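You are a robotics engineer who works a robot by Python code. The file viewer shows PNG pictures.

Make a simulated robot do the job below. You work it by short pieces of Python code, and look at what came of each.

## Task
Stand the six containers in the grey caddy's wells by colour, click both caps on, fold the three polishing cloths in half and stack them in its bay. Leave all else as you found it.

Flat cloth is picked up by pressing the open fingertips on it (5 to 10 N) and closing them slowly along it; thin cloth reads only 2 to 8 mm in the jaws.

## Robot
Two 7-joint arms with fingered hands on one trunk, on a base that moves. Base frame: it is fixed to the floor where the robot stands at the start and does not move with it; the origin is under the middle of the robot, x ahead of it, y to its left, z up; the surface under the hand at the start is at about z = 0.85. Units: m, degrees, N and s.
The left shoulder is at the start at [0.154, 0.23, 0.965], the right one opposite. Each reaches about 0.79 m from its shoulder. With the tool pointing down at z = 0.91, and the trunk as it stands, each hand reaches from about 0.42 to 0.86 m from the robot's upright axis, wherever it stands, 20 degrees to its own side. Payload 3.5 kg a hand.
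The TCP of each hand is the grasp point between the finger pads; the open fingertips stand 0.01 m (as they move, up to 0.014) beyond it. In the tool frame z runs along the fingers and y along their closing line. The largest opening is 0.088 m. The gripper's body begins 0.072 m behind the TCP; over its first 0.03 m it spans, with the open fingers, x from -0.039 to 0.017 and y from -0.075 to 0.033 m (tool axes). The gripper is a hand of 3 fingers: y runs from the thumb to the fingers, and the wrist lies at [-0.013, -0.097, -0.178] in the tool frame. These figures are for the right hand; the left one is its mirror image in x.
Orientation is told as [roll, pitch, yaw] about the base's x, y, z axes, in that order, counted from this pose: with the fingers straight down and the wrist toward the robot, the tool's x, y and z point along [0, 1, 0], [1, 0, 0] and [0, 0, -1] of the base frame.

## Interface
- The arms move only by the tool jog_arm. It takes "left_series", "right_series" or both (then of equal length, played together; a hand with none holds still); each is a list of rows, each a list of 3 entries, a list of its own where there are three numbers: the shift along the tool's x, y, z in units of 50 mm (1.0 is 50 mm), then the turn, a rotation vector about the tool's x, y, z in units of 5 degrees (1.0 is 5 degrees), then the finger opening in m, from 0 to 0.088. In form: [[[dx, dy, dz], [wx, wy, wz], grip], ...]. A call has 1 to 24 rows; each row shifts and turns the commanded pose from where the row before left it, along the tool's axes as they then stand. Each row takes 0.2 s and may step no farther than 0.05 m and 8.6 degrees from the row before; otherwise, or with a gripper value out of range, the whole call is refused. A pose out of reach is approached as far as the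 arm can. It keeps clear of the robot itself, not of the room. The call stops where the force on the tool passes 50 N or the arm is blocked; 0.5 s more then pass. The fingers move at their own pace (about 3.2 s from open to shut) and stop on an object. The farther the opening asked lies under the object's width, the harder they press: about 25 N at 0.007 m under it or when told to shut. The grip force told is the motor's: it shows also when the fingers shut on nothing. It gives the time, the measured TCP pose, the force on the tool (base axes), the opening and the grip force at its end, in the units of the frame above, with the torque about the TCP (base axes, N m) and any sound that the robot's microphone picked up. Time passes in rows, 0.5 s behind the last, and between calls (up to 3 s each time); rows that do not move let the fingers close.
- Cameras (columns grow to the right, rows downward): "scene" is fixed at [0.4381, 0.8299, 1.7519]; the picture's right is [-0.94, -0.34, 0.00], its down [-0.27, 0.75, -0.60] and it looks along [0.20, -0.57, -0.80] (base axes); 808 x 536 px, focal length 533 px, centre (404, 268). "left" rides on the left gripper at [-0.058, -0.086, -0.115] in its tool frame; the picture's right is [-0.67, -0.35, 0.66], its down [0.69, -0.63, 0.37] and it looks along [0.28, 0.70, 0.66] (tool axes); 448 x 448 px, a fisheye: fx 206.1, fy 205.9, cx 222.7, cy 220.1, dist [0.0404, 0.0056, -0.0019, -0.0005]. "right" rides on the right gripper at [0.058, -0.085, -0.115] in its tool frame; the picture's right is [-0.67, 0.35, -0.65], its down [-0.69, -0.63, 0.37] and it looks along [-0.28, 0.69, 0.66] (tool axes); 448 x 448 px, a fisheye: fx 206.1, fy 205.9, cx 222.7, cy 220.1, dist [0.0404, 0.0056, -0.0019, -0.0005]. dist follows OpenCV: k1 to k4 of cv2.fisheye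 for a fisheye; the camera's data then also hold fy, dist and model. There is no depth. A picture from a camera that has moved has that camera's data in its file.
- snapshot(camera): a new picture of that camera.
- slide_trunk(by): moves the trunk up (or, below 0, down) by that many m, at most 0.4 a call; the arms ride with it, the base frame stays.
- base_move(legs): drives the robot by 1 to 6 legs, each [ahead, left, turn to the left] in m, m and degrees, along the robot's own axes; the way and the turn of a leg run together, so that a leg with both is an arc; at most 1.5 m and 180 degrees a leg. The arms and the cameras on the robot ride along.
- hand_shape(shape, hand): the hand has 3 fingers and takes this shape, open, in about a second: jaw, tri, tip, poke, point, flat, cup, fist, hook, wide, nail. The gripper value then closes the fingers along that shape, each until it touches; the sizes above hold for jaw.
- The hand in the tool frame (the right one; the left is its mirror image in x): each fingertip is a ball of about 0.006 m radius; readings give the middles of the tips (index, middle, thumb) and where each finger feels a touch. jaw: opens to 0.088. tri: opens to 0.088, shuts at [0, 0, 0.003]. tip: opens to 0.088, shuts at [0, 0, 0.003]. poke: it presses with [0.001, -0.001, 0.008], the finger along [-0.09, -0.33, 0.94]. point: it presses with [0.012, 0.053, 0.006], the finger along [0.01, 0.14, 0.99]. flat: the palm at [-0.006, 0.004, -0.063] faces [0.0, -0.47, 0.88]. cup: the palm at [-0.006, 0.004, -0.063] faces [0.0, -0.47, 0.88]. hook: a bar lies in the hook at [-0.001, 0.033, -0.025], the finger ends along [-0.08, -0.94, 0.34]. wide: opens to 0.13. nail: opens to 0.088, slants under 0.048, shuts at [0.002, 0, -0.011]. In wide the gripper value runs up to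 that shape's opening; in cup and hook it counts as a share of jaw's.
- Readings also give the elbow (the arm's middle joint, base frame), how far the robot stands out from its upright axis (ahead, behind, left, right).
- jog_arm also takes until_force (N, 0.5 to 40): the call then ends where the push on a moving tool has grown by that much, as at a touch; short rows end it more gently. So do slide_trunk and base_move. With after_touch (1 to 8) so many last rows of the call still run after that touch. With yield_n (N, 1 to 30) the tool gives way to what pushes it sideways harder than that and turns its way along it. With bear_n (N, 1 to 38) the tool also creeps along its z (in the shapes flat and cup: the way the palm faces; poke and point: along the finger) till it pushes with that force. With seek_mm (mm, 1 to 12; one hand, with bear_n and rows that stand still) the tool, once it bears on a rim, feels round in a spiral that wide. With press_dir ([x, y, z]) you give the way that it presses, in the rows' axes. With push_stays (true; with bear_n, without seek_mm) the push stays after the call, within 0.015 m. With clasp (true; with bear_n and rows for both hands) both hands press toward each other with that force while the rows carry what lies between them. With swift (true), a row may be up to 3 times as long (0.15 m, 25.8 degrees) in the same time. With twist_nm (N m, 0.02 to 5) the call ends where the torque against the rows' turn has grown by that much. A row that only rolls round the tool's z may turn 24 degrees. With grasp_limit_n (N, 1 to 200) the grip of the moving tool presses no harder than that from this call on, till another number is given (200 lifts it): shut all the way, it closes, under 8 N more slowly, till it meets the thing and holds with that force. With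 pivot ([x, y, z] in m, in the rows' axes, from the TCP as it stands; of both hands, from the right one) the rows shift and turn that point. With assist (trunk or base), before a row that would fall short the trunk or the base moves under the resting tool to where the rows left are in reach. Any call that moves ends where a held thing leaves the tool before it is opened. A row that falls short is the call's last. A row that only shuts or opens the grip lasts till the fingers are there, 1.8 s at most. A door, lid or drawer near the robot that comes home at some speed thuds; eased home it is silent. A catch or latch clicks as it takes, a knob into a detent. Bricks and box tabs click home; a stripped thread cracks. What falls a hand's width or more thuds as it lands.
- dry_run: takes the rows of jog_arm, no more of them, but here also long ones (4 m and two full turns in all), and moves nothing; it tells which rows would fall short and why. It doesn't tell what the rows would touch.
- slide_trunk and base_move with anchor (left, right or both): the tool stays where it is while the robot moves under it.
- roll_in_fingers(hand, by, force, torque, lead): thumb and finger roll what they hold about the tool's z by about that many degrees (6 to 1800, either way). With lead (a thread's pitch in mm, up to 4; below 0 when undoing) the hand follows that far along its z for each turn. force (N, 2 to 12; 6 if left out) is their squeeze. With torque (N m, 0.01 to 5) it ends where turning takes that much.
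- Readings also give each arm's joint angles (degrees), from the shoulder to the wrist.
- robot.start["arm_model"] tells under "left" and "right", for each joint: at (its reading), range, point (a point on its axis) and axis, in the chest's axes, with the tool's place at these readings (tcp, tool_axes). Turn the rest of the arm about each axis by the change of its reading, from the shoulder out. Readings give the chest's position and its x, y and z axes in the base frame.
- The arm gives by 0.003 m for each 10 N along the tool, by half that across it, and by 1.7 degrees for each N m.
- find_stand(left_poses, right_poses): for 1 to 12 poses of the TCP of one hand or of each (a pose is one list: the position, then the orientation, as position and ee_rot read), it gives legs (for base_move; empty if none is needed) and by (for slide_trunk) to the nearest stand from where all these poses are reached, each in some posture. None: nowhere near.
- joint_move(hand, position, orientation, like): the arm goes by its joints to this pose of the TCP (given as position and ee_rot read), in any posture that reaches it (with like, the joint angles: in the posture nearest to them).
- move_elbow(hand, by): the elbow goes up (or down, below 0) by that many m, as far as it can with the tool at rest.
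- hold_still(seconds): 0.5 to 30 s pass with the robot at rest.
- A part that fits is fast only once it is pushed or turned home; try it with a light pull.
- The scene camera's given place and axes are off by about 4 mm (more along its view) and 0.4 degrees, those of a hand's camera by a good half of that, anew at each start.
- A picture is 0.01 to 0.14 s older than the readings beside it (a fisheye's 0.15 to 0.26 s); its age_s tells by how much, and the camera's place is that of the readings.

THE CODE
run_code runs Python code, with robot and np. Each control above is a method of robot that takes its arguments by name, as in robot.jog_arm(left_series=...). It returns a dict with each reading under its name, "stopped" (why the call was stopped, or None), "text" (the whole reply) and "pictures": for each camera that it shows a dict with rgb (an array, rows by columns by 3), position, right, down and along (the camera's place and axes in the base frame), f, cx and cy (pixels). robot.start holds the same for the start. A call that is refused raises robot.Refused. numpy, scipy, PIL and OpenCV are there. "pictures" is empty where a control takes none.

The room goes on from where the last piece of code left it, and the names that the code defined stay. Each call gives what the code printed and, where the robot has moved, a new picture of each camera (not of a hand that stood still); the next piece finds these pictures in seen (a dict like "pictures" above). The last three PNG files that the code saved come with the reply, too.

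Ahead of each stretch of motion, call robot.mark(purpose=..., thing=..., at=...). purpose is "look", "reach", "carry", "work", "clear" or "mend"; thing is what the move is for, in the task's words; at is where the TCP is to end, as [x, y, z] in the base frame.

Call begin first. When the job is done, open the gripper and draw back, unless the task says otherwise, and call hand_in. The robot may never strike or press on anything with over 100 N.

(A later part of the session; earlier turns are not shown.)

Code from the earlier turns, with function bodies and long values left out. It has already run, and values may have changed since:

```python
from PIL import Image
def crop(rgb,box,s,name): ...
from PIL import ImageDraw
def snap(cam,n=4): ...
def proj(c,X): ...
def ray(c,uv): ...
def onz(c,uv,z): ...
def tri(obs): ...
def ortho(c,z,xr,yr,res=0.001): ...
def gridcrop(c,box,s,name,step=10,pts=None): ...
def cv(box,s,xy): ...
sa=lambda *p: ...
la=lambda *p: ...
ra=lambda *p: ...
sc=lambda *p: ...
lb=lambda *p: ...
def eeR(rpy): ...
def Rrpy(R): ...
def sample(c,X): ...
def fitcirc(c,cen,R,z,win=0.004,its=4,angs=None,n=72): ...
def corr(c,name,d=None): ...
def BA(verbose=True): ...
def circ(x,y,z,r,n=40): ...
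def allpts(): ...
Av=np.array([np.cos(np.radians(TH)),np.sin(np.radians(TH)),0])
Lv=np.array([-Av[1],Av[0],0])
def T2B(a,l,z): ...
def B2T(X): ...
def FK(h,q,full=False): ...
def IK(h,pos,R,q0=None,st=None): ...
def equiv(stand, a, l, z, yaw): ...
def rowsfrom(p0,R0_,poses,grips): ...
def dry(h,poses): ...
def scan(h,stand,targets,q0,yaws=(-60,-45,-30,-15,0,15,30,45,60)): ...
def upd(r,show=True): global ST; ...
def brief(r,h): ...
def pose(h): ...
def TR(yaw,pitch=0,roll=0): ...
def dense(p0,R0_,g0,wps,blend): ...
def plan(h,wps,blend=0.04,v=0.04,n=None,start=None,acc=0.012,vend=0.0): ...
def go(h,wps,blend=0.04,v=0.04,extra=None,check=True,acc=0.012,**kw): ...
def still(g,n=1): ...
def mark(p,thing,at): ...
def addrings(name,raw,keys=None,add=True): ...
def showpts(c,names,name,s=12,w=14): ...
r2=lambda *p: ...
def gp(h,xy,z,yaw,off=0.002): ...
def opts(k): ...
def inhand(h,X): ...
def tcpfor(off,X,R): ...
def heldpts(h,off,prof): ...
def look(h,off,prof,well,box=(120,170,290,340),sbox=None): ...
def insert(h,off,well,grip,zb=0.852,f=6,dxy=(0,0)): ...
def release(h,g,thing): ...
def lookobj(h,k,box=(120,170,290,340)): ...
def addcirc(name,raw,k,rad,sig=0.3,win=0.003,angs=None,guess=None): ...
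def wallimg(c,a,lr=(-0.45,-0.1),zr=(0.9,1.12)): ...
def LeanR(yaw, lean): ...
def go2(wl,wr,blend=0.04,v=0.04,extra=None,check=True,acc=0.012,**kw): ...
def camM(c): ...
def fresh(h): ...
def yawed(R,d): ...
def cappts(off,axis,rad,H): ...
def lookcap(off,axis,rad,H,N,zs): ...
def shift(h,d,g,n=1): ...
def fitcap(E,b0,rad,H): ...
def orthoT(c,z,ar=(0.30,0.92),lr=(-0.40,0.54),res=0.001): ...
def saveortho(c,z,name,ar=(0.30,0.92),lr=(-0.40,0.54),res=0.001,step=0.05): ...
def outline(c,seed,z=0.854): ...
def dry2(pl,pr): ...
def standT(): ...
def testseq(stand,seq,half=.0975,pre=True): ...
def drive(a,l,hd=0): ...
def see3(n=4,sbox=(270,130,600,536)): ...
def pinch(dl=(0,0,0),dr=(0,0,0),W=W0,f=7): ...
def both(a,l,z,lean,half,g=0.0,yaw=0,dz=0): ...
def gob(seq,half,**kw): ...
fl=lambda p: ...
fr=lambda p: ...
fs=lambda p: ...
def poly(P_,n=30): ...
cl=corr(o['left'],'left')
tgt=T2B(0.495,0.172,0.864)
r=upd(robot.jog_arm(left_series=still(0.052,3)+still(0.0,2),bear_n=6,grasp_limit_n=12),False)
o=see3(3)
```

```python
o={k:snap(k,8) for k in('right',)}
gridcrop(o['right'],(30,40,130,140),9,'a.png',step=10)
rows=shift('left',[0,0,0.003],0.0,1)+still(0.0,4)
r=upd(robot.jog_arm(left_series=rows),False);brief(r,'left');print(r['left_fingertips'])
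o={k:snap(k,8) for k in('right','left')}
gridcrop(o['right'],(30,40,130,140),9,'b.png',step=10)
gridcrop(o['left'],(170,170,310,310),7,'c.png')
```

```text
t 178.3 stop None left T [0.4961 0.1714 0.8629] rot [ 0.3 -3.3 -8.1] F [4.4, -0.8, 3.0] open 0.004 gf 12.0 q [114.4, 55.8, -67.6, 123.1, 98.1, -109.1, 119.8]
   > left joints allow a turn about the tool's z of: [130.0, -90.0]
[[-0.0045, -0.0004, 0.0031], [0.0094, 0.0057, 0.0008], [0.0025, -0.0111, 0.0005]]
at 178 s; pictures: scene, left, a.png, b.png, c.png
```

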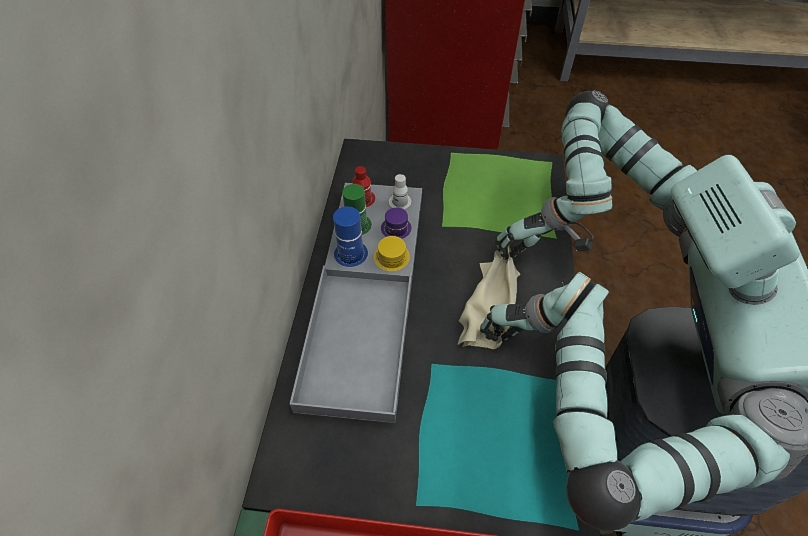

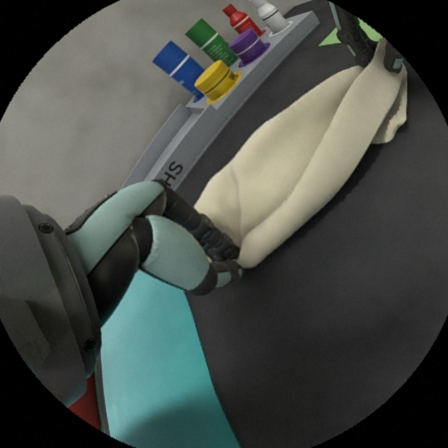

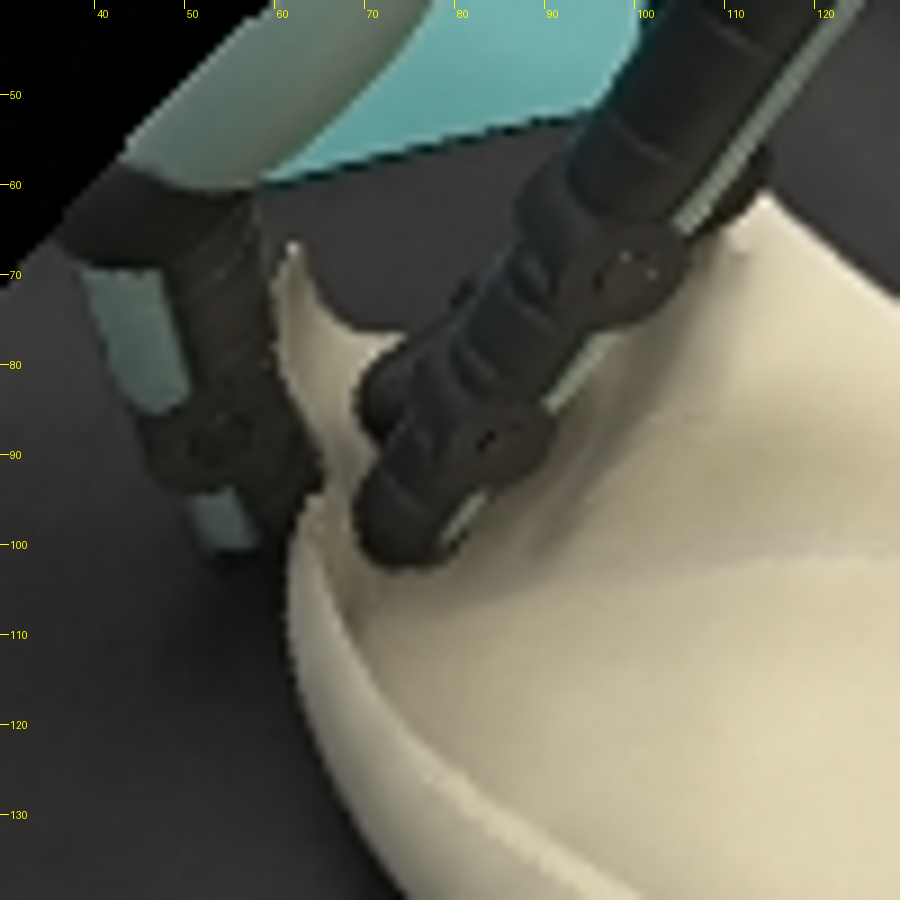

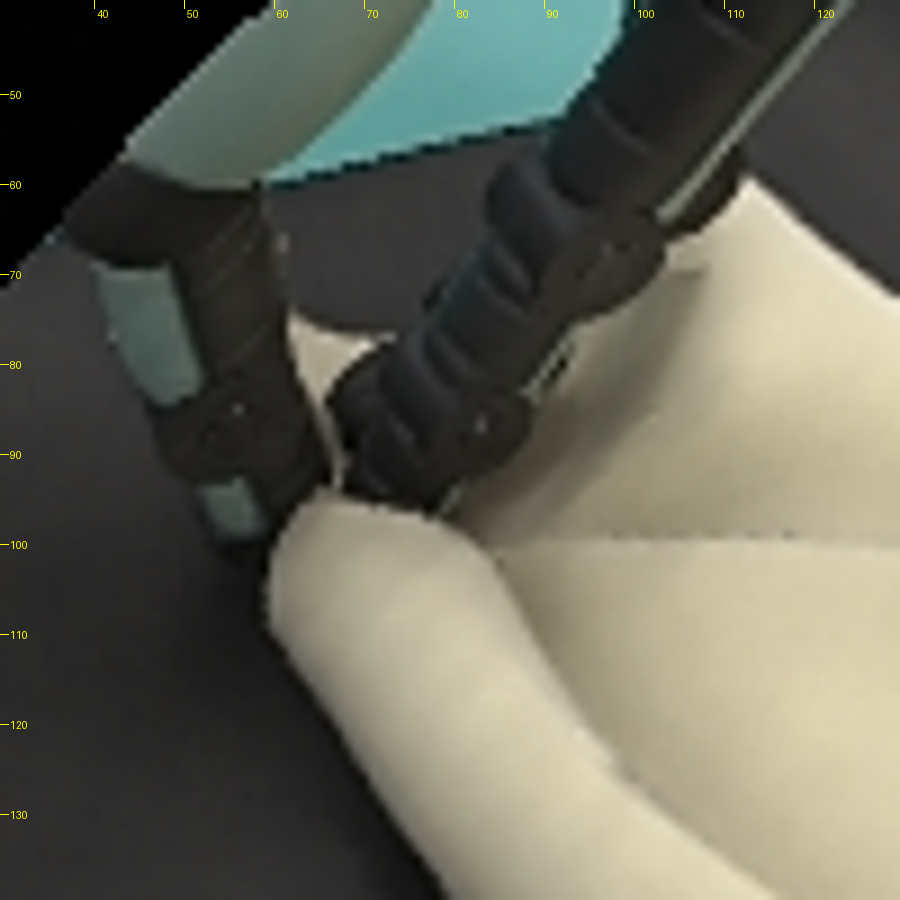

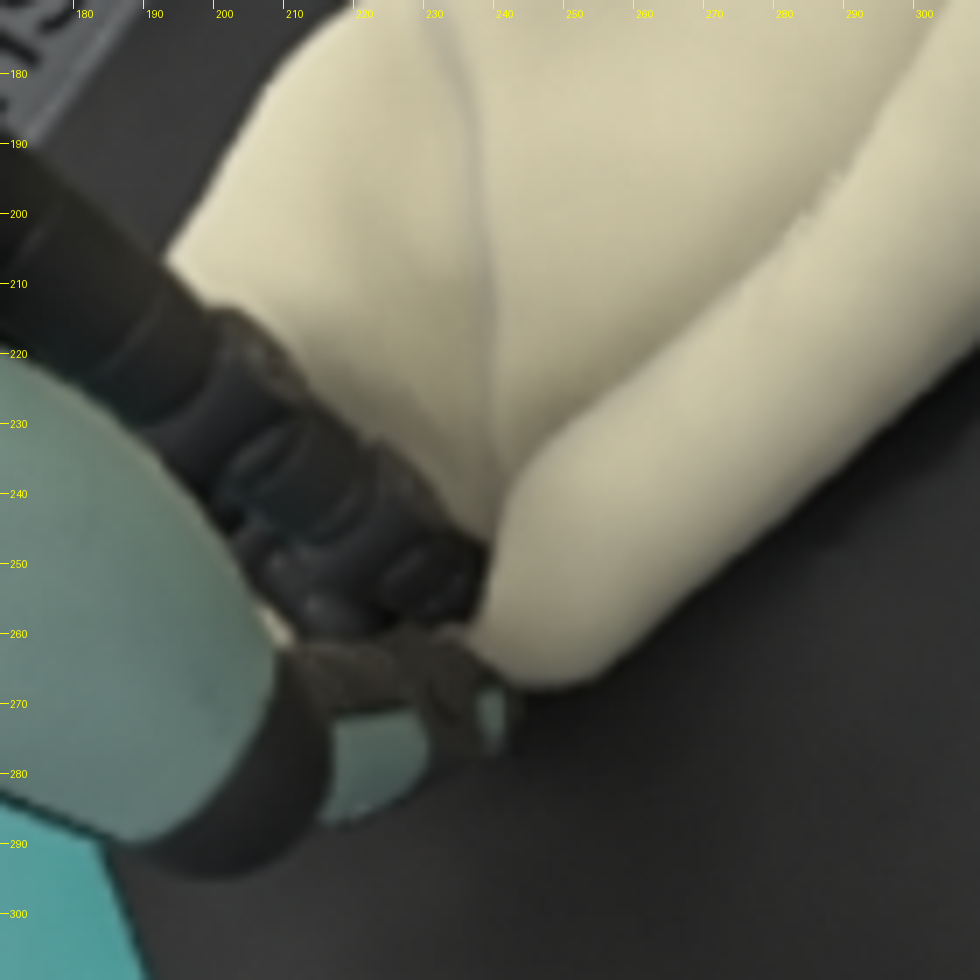

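```python
mark('mend','cream polishing cloth',T2B(0.497,0.175,0.905))
wl=[(T2B(0.496,0.1715,0.872),LeanR(-8,3),0.0),(T2B(0.497,0.175,0.905),LeanR(-4,2),0.0)]
wr=[(T2B(0.460,-0.0125,0.884),TR(-2),0.0),(T2B(0.472,-0.014,0.905),TR(0),0.0)]
r=go2(wl,wr,blend=0.004,v=0.008,acc=0.002)
print(r['left_fingertips'],r['right_fingertips'])
o=see3(3)
```

```text
t 180.8 stop None left T [0.497  0.1756 0.9027] rot [ 0.5 -1.6 -4.2] F [0.4, -0.7, -1.1] open 0.0017 gf 12.0 q [121.6, 56.5, -68.1, 119.0, 108.1, -112.5, 121.8]
   > left joints allow a turn about the tool's z of: [120.0, -80.0]
   > right joints allow a turn about the tool's z of: [330.0, -40.0]
t 180.8 stop None right T [ 0.472  -0.0133  0.9051] rot [0.2 0.  0.1] F [1.4, -1.0, -3.2] open 0.0112 gf 11.8 q [114.2, 73.7, -59.8, 129.8, -140.8, 113.2, -135.6]
   > left joints allow a turn about the tool's z of: [120.0, -80.0]
   > right joints allow a turn about the tool's z of: [330.0, -40.0]
   rows 10 err [-0.0001  0.0006 -0.0023] [-0.0001  0.0007  0.0001]
[[-0.0043, 0.0025, 0.0032], [0.009, 0.0033, 0.002], [0.0017, -0.0092, 0.0019]] [[0.0054, 0.0246, 0.0031], [-0.0097, 0.0252, 0.0025], [0.0016, 0.012, -0.0024]]
at 181 s; pictures: scene, right, left, a.png, b.png
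```

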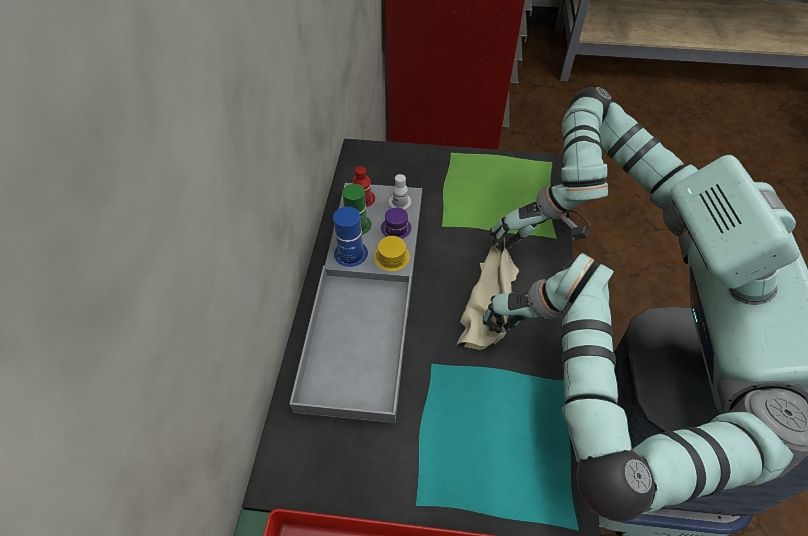

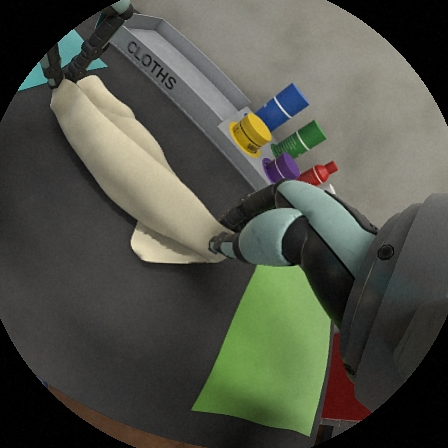

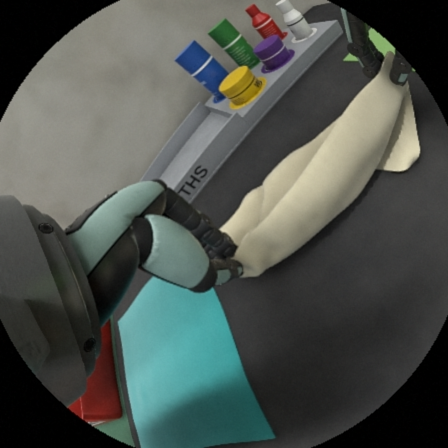

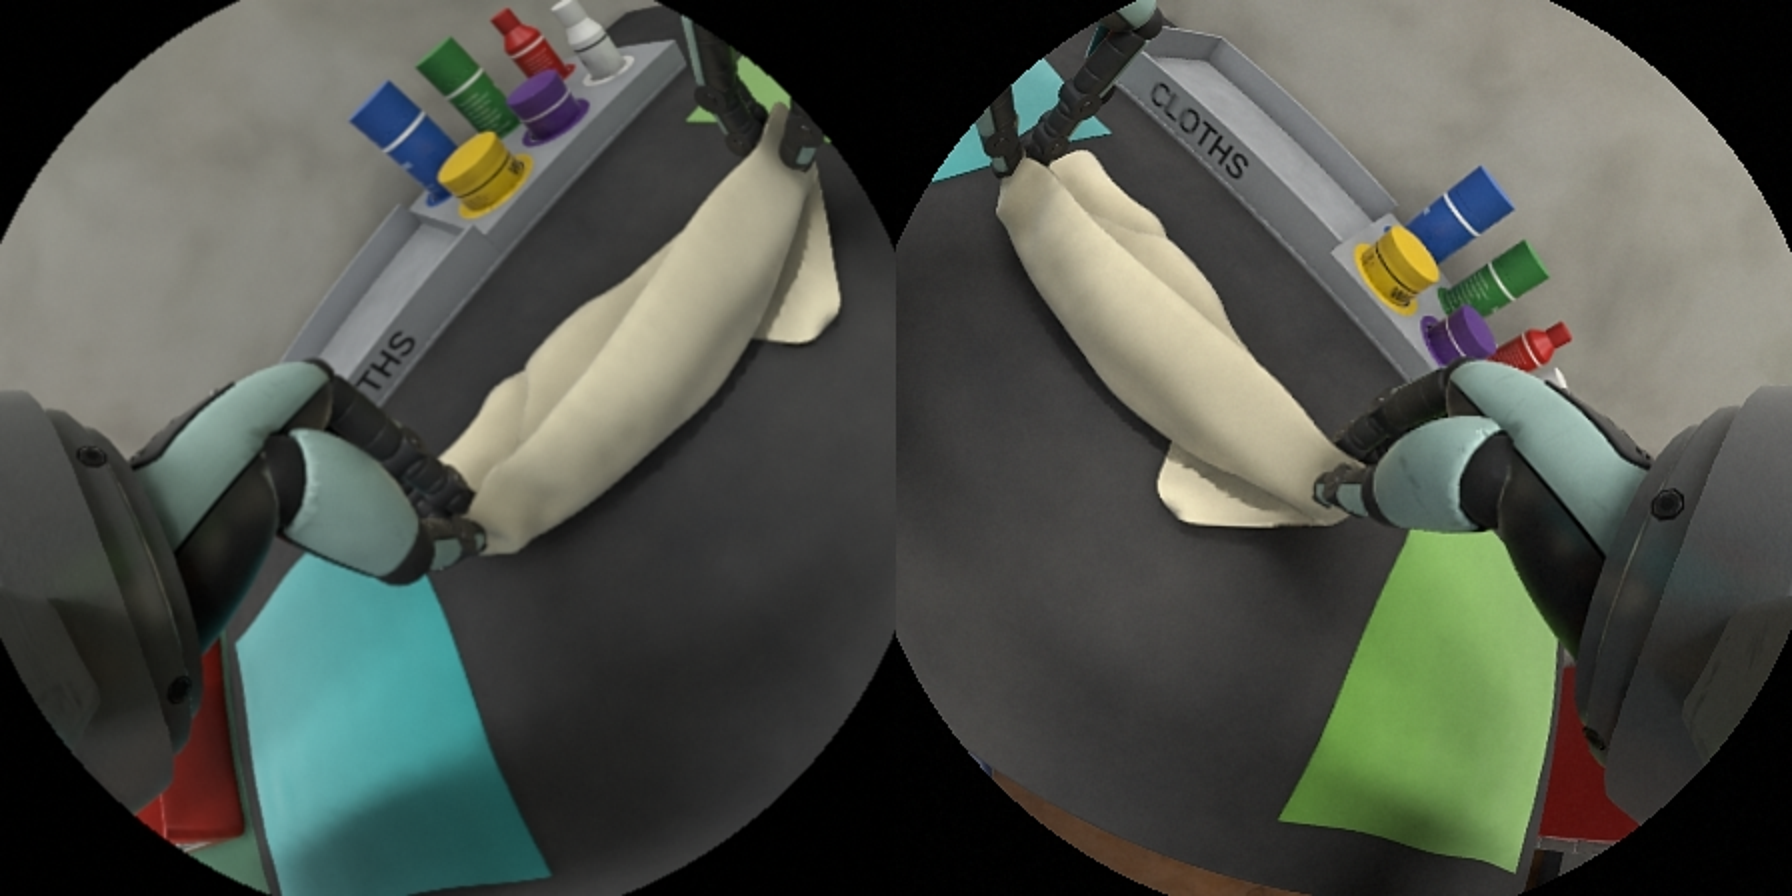

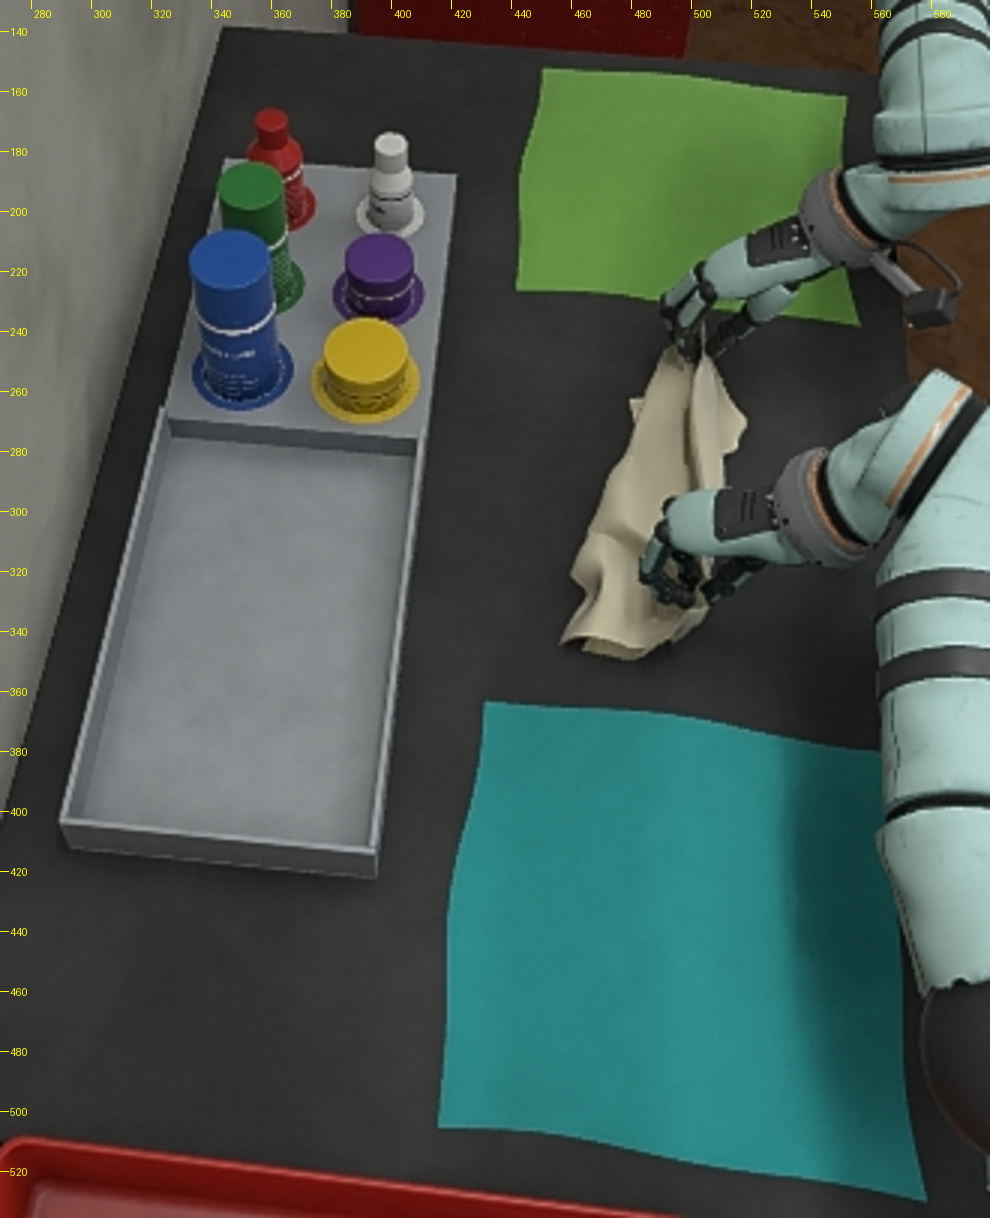

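```python
mark('carry','cream polishing cloth',T2B(0.54,0.195,1.02))
wl=[(T2B(0.505,0.180,0.96),LeanR(0,2),0.0),(T2B(0.54,0.195,1.02),LeanR(0,8),0.0)]
wr=[(T2B(0.484,-0.012,0.96),LeanR(0,2),0.0),(T2B(0.519,0.001,1.02),LeanR(0,8),0.0)]
r=go2(wl,wr,blend=0.02,v=0.018,acc=0.004)
print(r['left_fingertips'],r['right_fingertips'])
o=see3(3)
```

```text
t 183.8 stop None left T [0.5395 0.1948 1.0202] rot [ 0.  -8.1  0.2] F [1.4, -2.2, -0.7] open 0.0017 gf 11.5 q [131.6, 57.5, -64.4, 104.5, 114.3, -118.7, 114.5]
   > left joints allow a turn about the tool's z of: [110.0, -70.0]
   > right joints allow a turn about the tool's z of: [150.0, -30.0]
t 183.8 stop None right T [0.5186 0.0017 1.0198] rot [-0.1 -7.8  0.2] F [-0.4, 0.4, -1.1] open 0.0112 gf 12.6 q [129.6, 69.0, -62.2, 112.8, -140.7, 116.4, -147.5]
   > left joints allow a turn about the tool's z of: [110.0, -70.0]
   > right joints allow a turn about the tool's z of: [150.0, -30.0]
   rows 12 err [-0.0005 -0.0003  0.0002] [-0.0006  0.0006 -0.0002]
[[-0.0037, 0.0004, 0.0027], [0.009, 0.0033, 0.002], [0.0017, -0.0092, 0.0019]] [[0.0054, 0.0246, 0.0031], [-0.0097, 0.0252, 0.0025], [0.0016, 0.012, -0.0024]]
at 185 s; pictures: scene, right, left, a.png, b.png
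```

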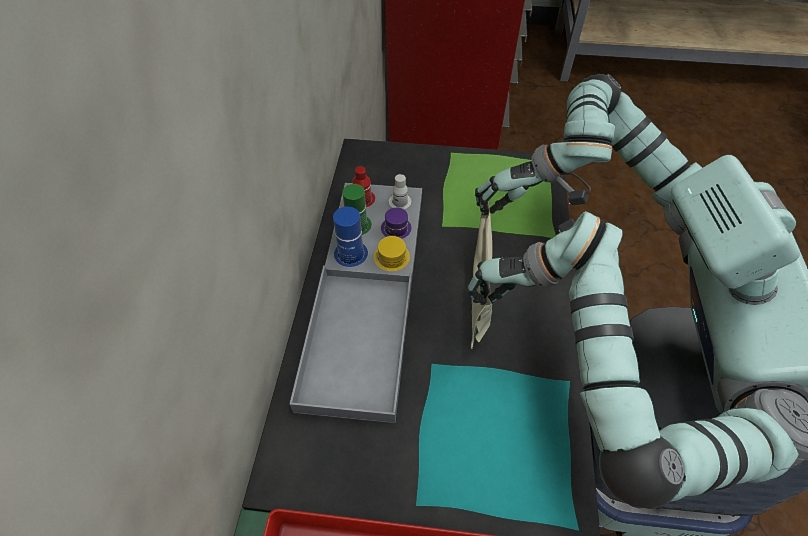

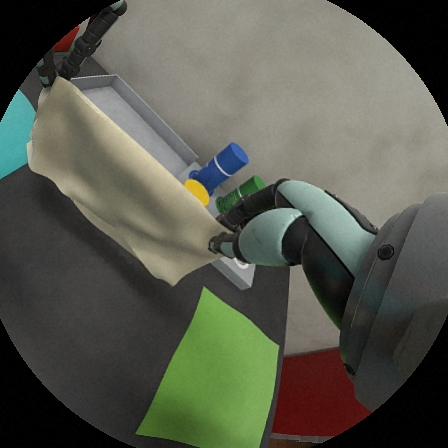

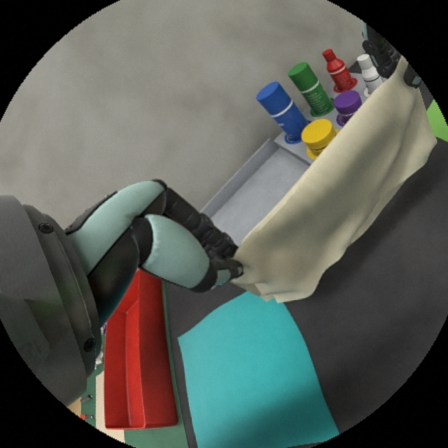

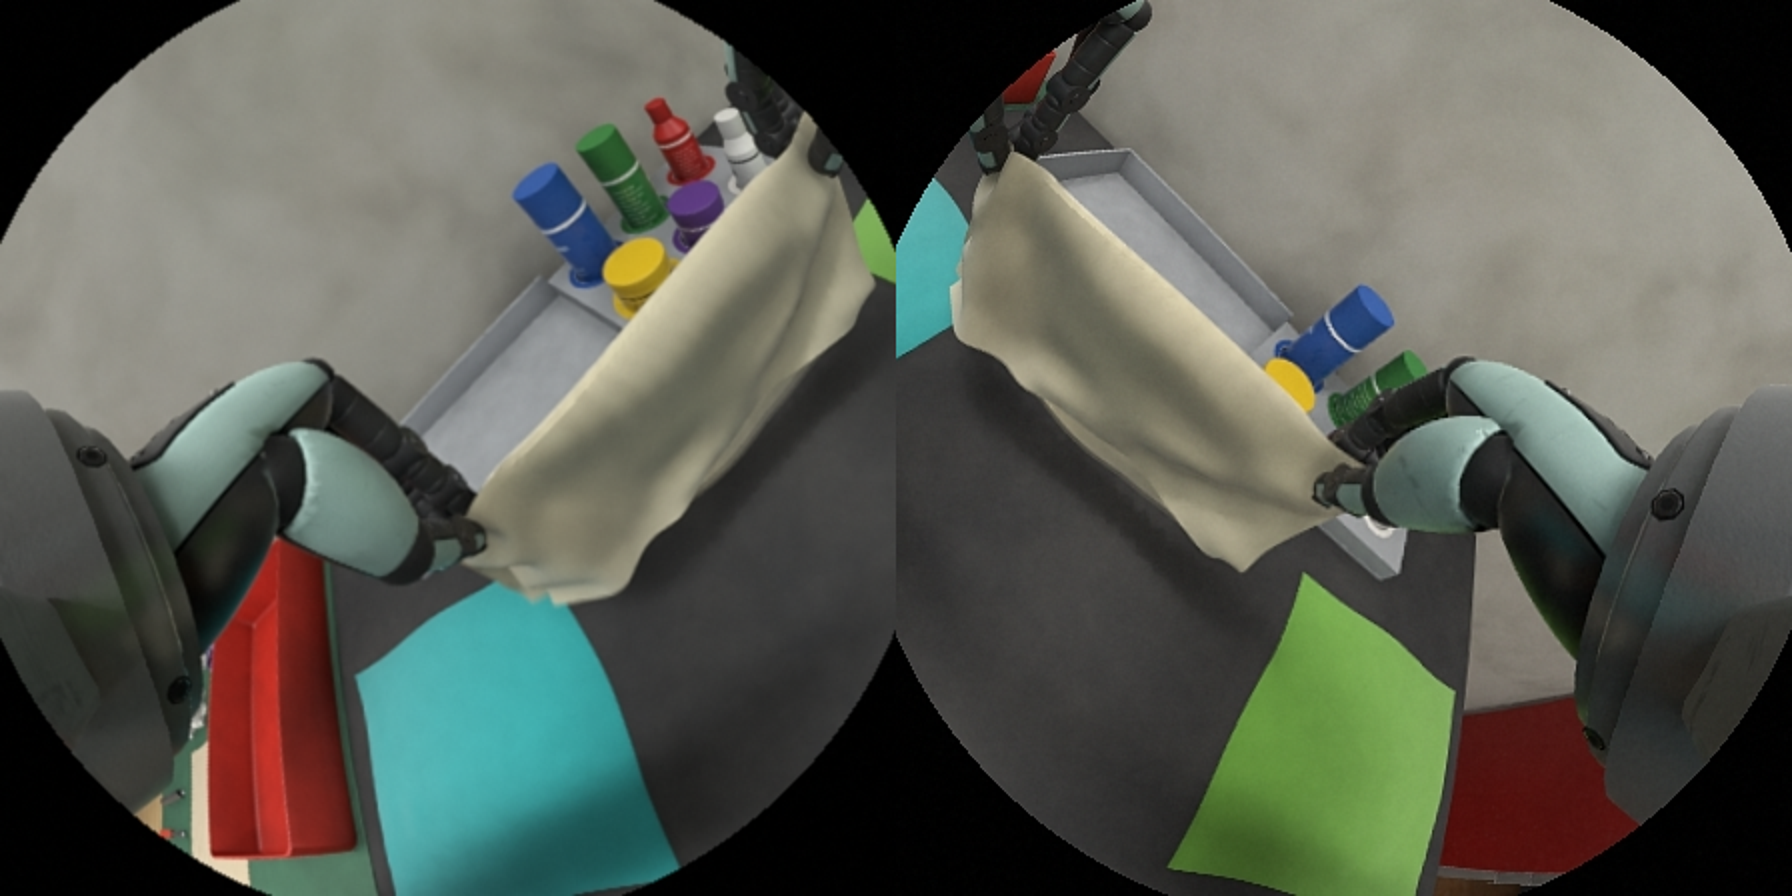

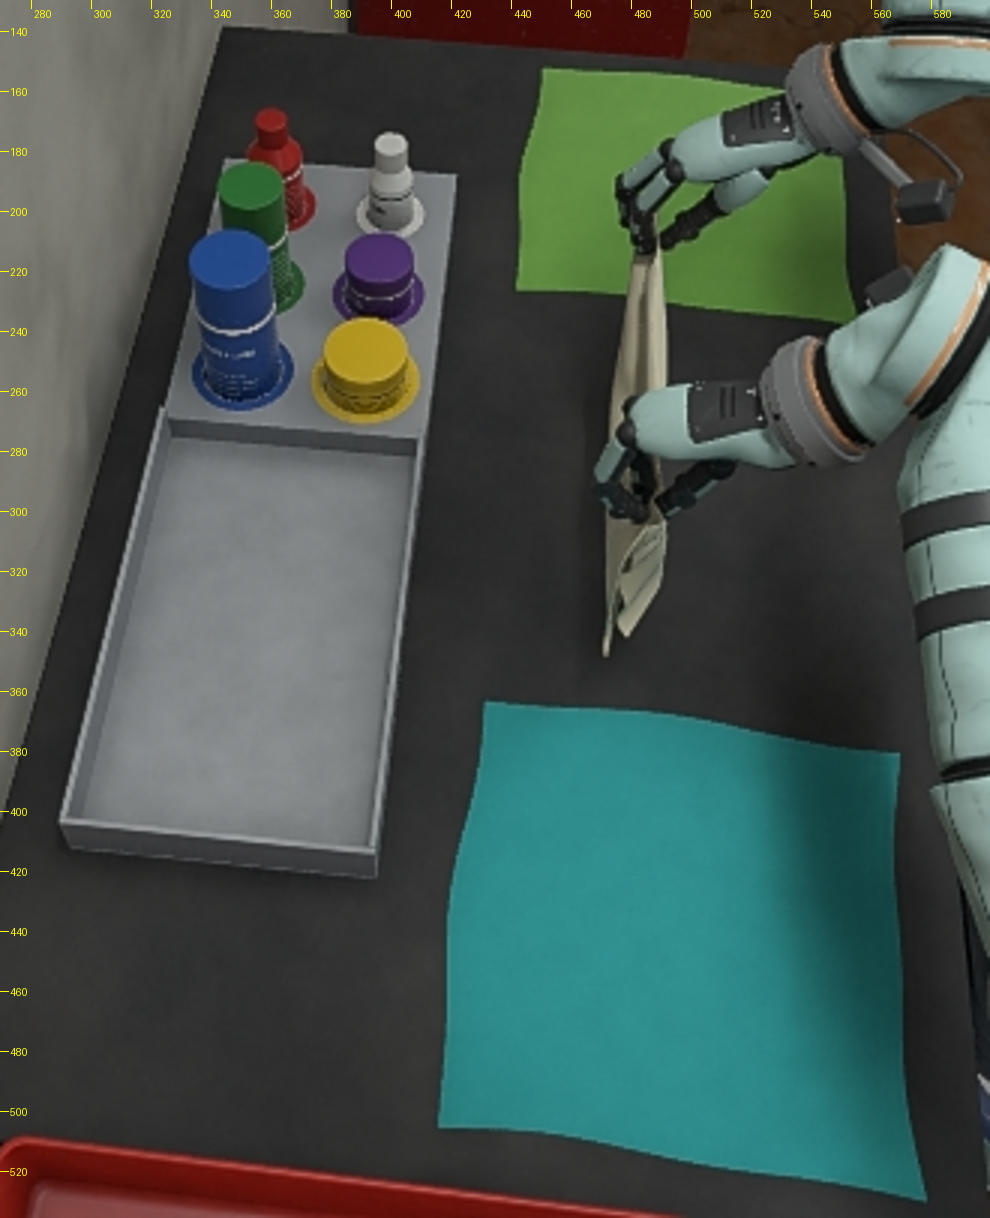

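```python
o={k:snap(k,10) for k in('left','right','scene')}
cr=corr(o['right'],'right');cl=corr(o['left'],'left');cs=corr(o['scene'],'scene')
def orthoV(c,a0,name,zr=(0.86,1.05),lr=(-0.06,0.26),res=0.00033,step=0.02):
    ls=np.arange(lr[1],lr[0],-res);zs=np.arange(zr[1],zr[0],-res)
    Lg,Zg=np.meshgrid(ls,zs)
    X=a0*Av[None,None,:]+Lg[...,None]*Lv[None,None,:]+Zg[...,None]*np.array([0,0,1.])[None,None,:]
    uv=proj(c,X.reshape(-1,3)).reshape(*Lg.shape,2).astype(np.float32)
    import cv2
    im=Image.fromarray(cv2.remap(c['rgb'],uv[...,0],uv[...,1],cv2.INTER_CUBIC));d=ImageDraw.Draw(im)
    for l in np.arange(np.ceil(lr[0]/step)*step,lr[1],step):
        x=(lr[1]-l)/res;d.line([x,0,x,8],fill='yellow');d.text((x+2,8),f'{l:.2f}',fill='yellow')
    for z in np.arange(np.ceil(zr[0]/step)*step,zr[1],step):
        y=(zr[1]-z)/res;d.line([0,y,8,y],fill='yellow');d.text((10,y-5),f'{z:.2f}',fill='yellow')
    if name: im.save(name)
    return im
print(T2B(1,0,0),Av,T2B(0,0,0))
Image.fromarray(np.vstack([np.array(orthoV(cl,0.537,None)),np.array(orthoV(cr,0.537,None))])).save('a.png')
gridcrop(o['scene'],(450,270,510,360),12,'b.png',step=10)
gridcrop(o['left'],(220,230,340,320),9,'c.png',step=10)
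```

```text
[0.971  0.2392 0.    ] [0.971  0.2392 0.    ] [0. 0. 0.]
at 185 s; pictures: a.png, b.png, c.png
```

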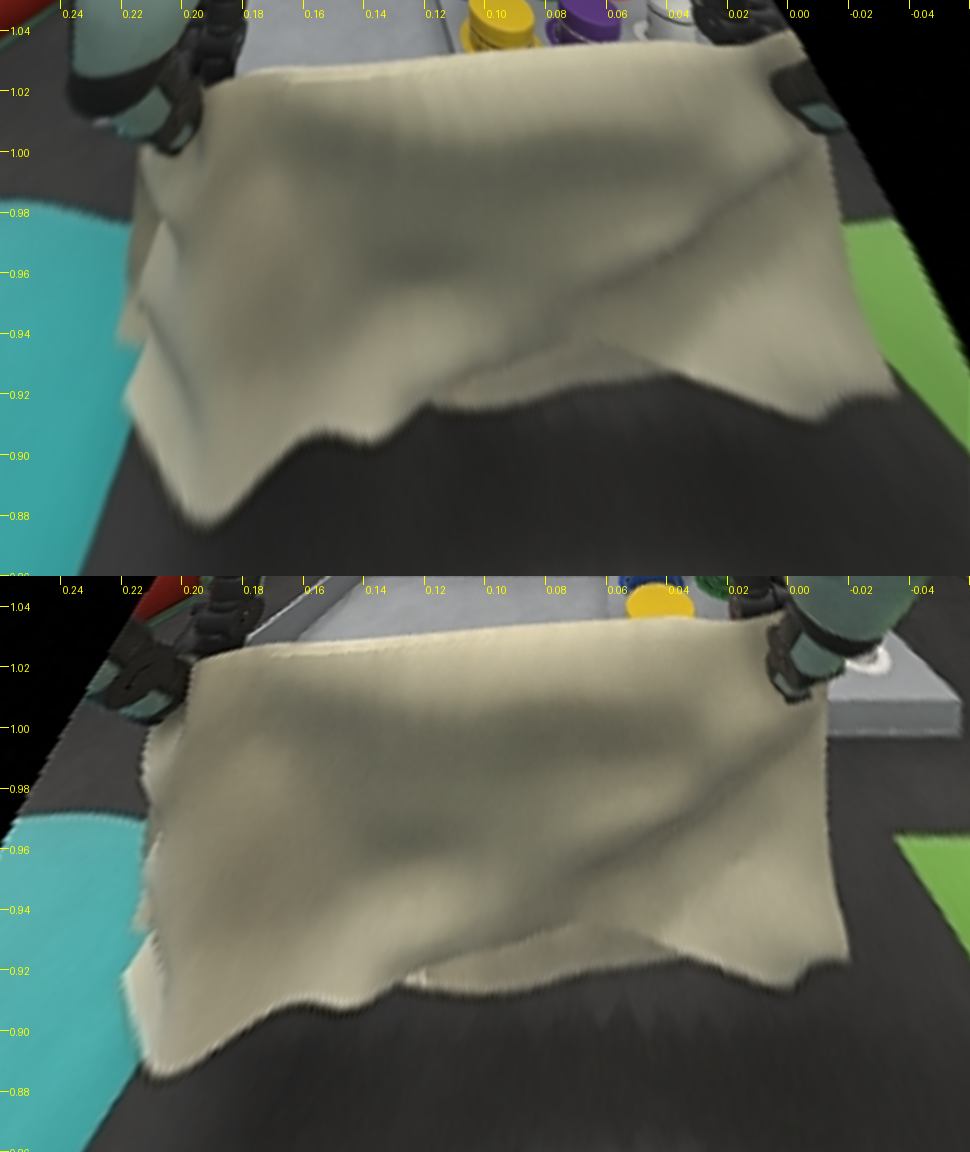

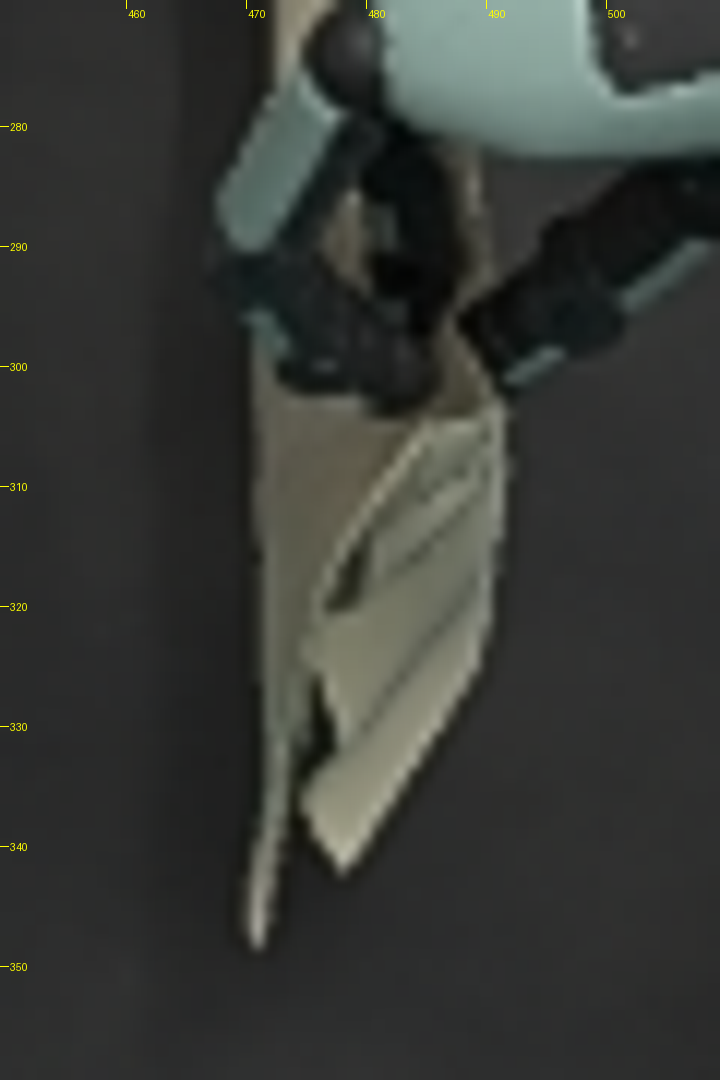

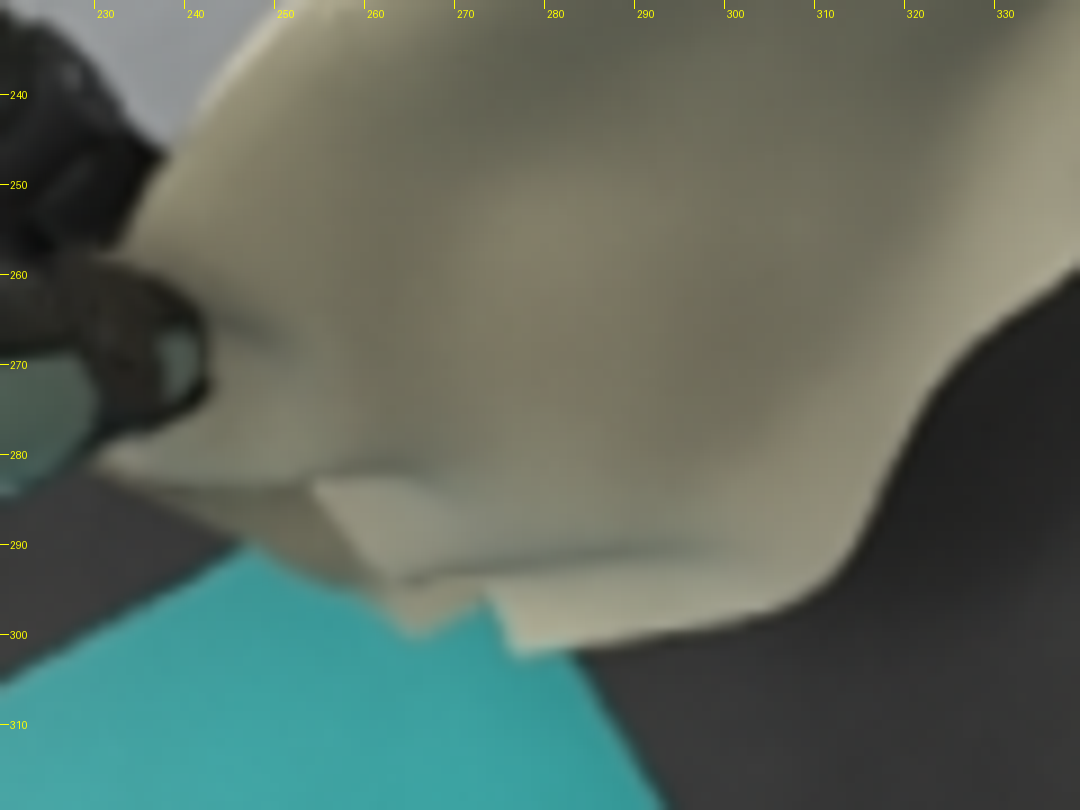

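```python
for nm,a_,b_ in(('C',(470.5,348),(265,300)),('D',(477.5,342),(277,302))):
    X=tri([(cs,a_),(cl,b_)]);print(nm,X, B2T(X[0]) if isinstance(X,tuple) else B2T(X))
for nm,a_,b_ in(('F',(437,144),(173,285)),):
    X=tri([(cl,a_),(cr,b_)]);print(nm,X, B2T(X[0]) if isinstance(X,tuple) else B2T(X))
gridcrop(o['left'],(330,40,448,230),6,'a.png',step=10)
gridcrop(o['right'],(10,60,240,300),4.5,'b.png',step=10)
```

```text
C (array([0.4799, 0.3595, 0.913 ]), [array([0.1, 0.1]), array([-0. , -0.2])]) [0.552  0.2342 0.913 ]
D (array([0.4714, 0.344 , 0.9137]), [array([0.1, 0.1]), array([-0. , -0.2])]) [0.54   0.2213 0.9137]
F (array([0.5118, 0.1145, 0.9466]), [array([-0.7, -1. ]), array([-0.9,  0.7])]) [ 0.5244 -0.0113  0.9466]
at 185 s; pictures: a.png, b.png
```

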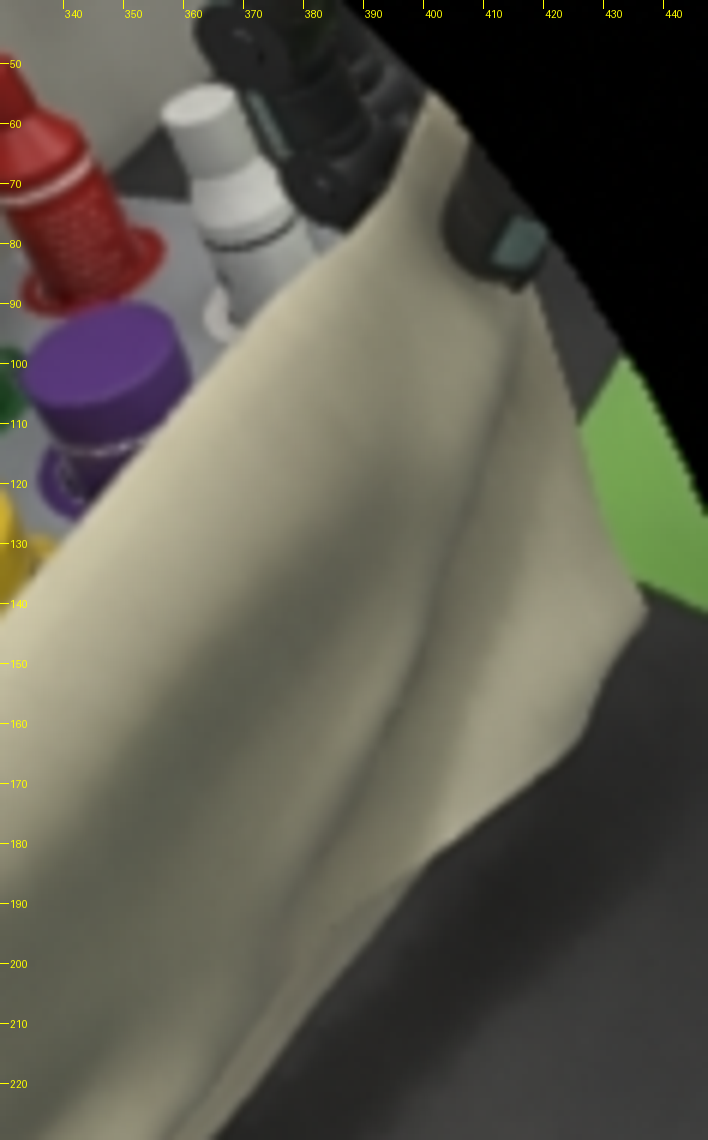

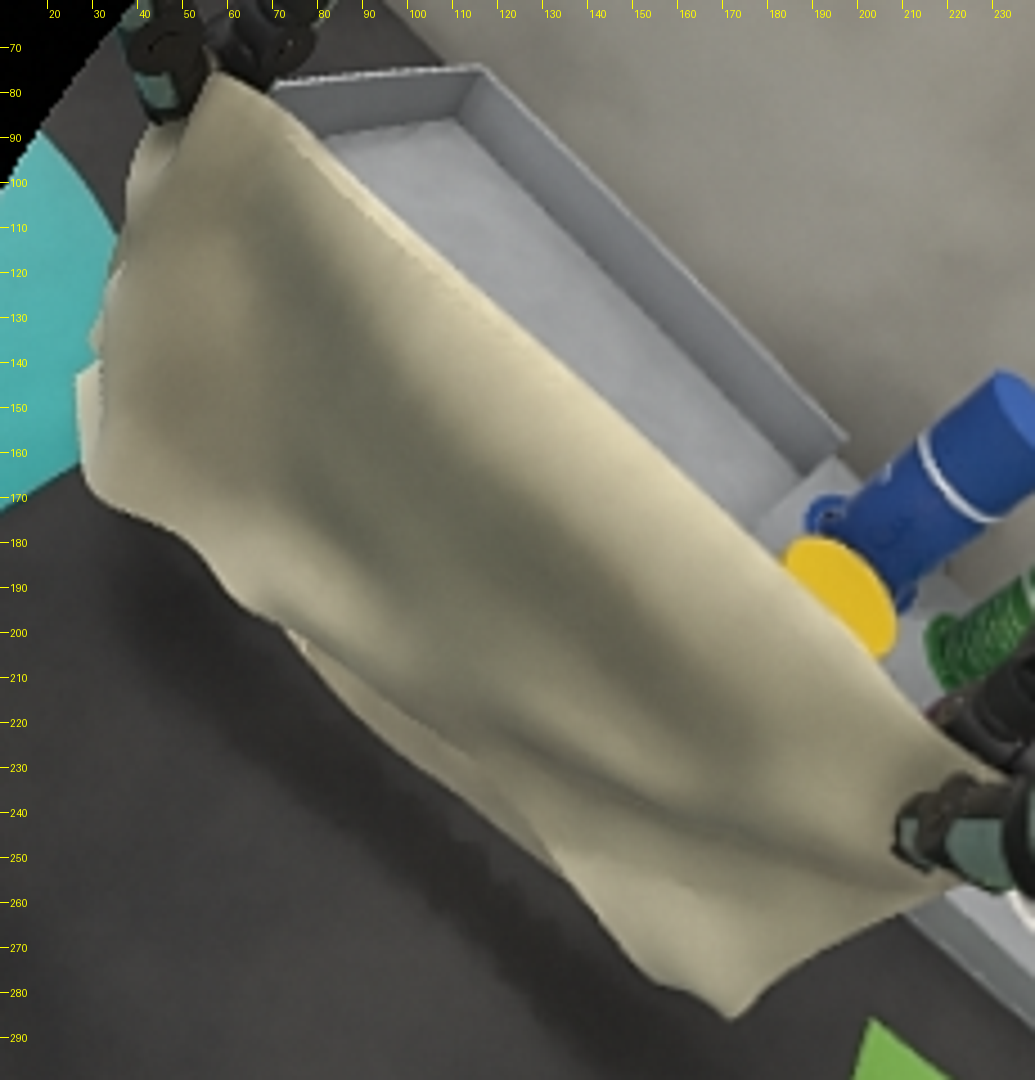

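```python
bay=[(0.62,0.209,1.02,0,8),(0.78,0.209,1.01,0,14),(0.83,0.209,0.975,0,18),(0.78,0.209,0.93,0,10),(0.715,0.209,0.88,0,0),(0.72,0.209,0.94,0,0)]
teal=[(0.55,0.367,0.93,-2,0),(0.498,0.367,0.88,-2,2),(0.498,0.367,0.858,-2,2),(0.51,0.367,1.02,-2,5),(0.62,0.25,1.02,0,8)]
for st in((0.005,0.25),(0.005,0.28),(-0.01,0.27),(0.02,0.27)):
    testseq(st,bay+teal+bay[1:],half=0.1)
```

```text
(0.005, 0.25) ['every row is in reach']
(0.005, 0.28) ['every row is in reach']
(-0.01, 0.27) ['every row is in reach']
(0.02, 0.27) ['every row is in reach']
at 185 s; pictures: scene
```

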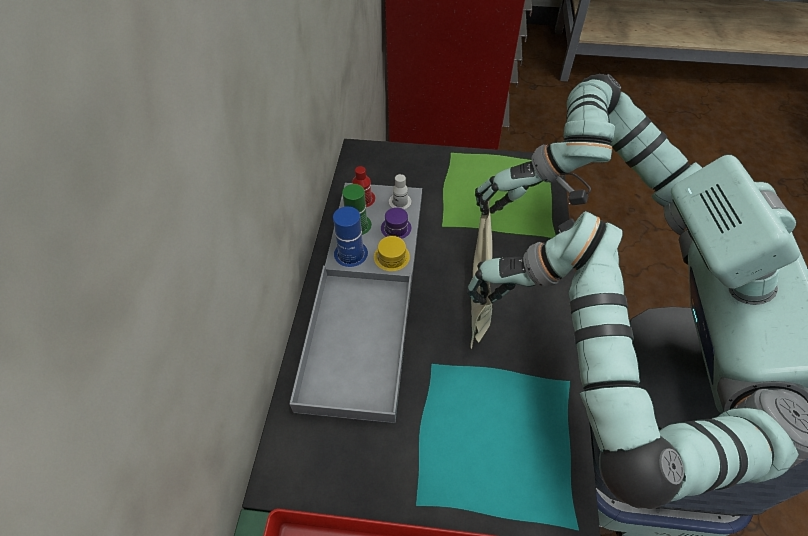

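```python
mark('carry','cream polishing cloth',T2B(0.822,0.297,0.99))
r=drive(0.005,0.245)
def two(a,l,z,lean,g=0.0,half=0.097,dr=(-0.018,0,-0.004),yaw=0):
    return (T2B(a,l+half,z),LeanR(yaw,lean),g),(T2B(a+dr[0],l-half+dr[1],z+dr[2]),LeanR(yaw,lean),g)
S=[two(0.67,0.203,1.032,10),two(0.78,0.200,1.025,14),two(0.822,0.200,0.99,16,dr=(-0.018,0,-0.012))]
r=go2([s[0] for s in S],[s[1] for s in S],blend=0.03,v=0.022,acc=0.004)
print(r['left_fingertips'],r['right_fingertips'])
o=see3(3)
```

```text
stand [0.0024 0.2463] -0.14043548942005302 None
t 186.8 stop None left T [0.589  0.313  1.0205] rot [ 0.1 -8.1  0.2] F [-0.9, -1.2, -0.6] open 0.0017 gf 11.8 q [131.6, 57.6, -64.4, 104.5, 114.3, -118.7, 114.5]
t 186.8 stop None right T [0.5684 0.1196 1.0204] rot [-0.1 -7.9  0.2] F [1.4, 1.0, -2.3] open 0.0112 gf 12.0 q [129.7, 69.0, -62.2, 112.8, -140.6, 116.4, -147.6]
t 190.8 stop None left T [0.8234 0.2959 0.9898] rot [ -0.1 -16.    0.1] F [0.7, -2.7, -1.3] open 0.0017 gf 12.7 q [125.2, 29.5, -60.7, 40.7, 76.4, -81.0, 63.7]
   > left joints allow a turn about the tool's z of: [40.0, -20.0]
   > right joints allow a turn about the tool's z of: [50.0, -10.0]
t 190.8 stop None right T [0.8046 0.1027 0.9771] rot [ -0.2 -15.8  -0. ] F [-1.4, 0.4, 1.5] open 0.0112 gf 12.0 q [124.0, 49.8, -73.5, 62.8, -136.9, 76.4, -155.7]
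   > left joints allow a turn about the tool's z of: [40.0, -20.0]
   > right joints allow a turn about the tool's z of: [50.0, -10.0]
   rows 17 err [ 0.0016 -0.0007 -0.0002] [ 0.0007 -0.0001 -0.0009]
[[-0.0037, 0.0004, 0.0027], [0.009, 0.0033, 0.002], [0.0017, -0.0092, 0.0019]] [[0.0054, 0.0246, 0.0031], [-0.0097, 0.0252, 0.0025], [0.0016, 0.012, -0.0024]]
at 192 s; pictures: scene, right, left, a.png, b.png
```

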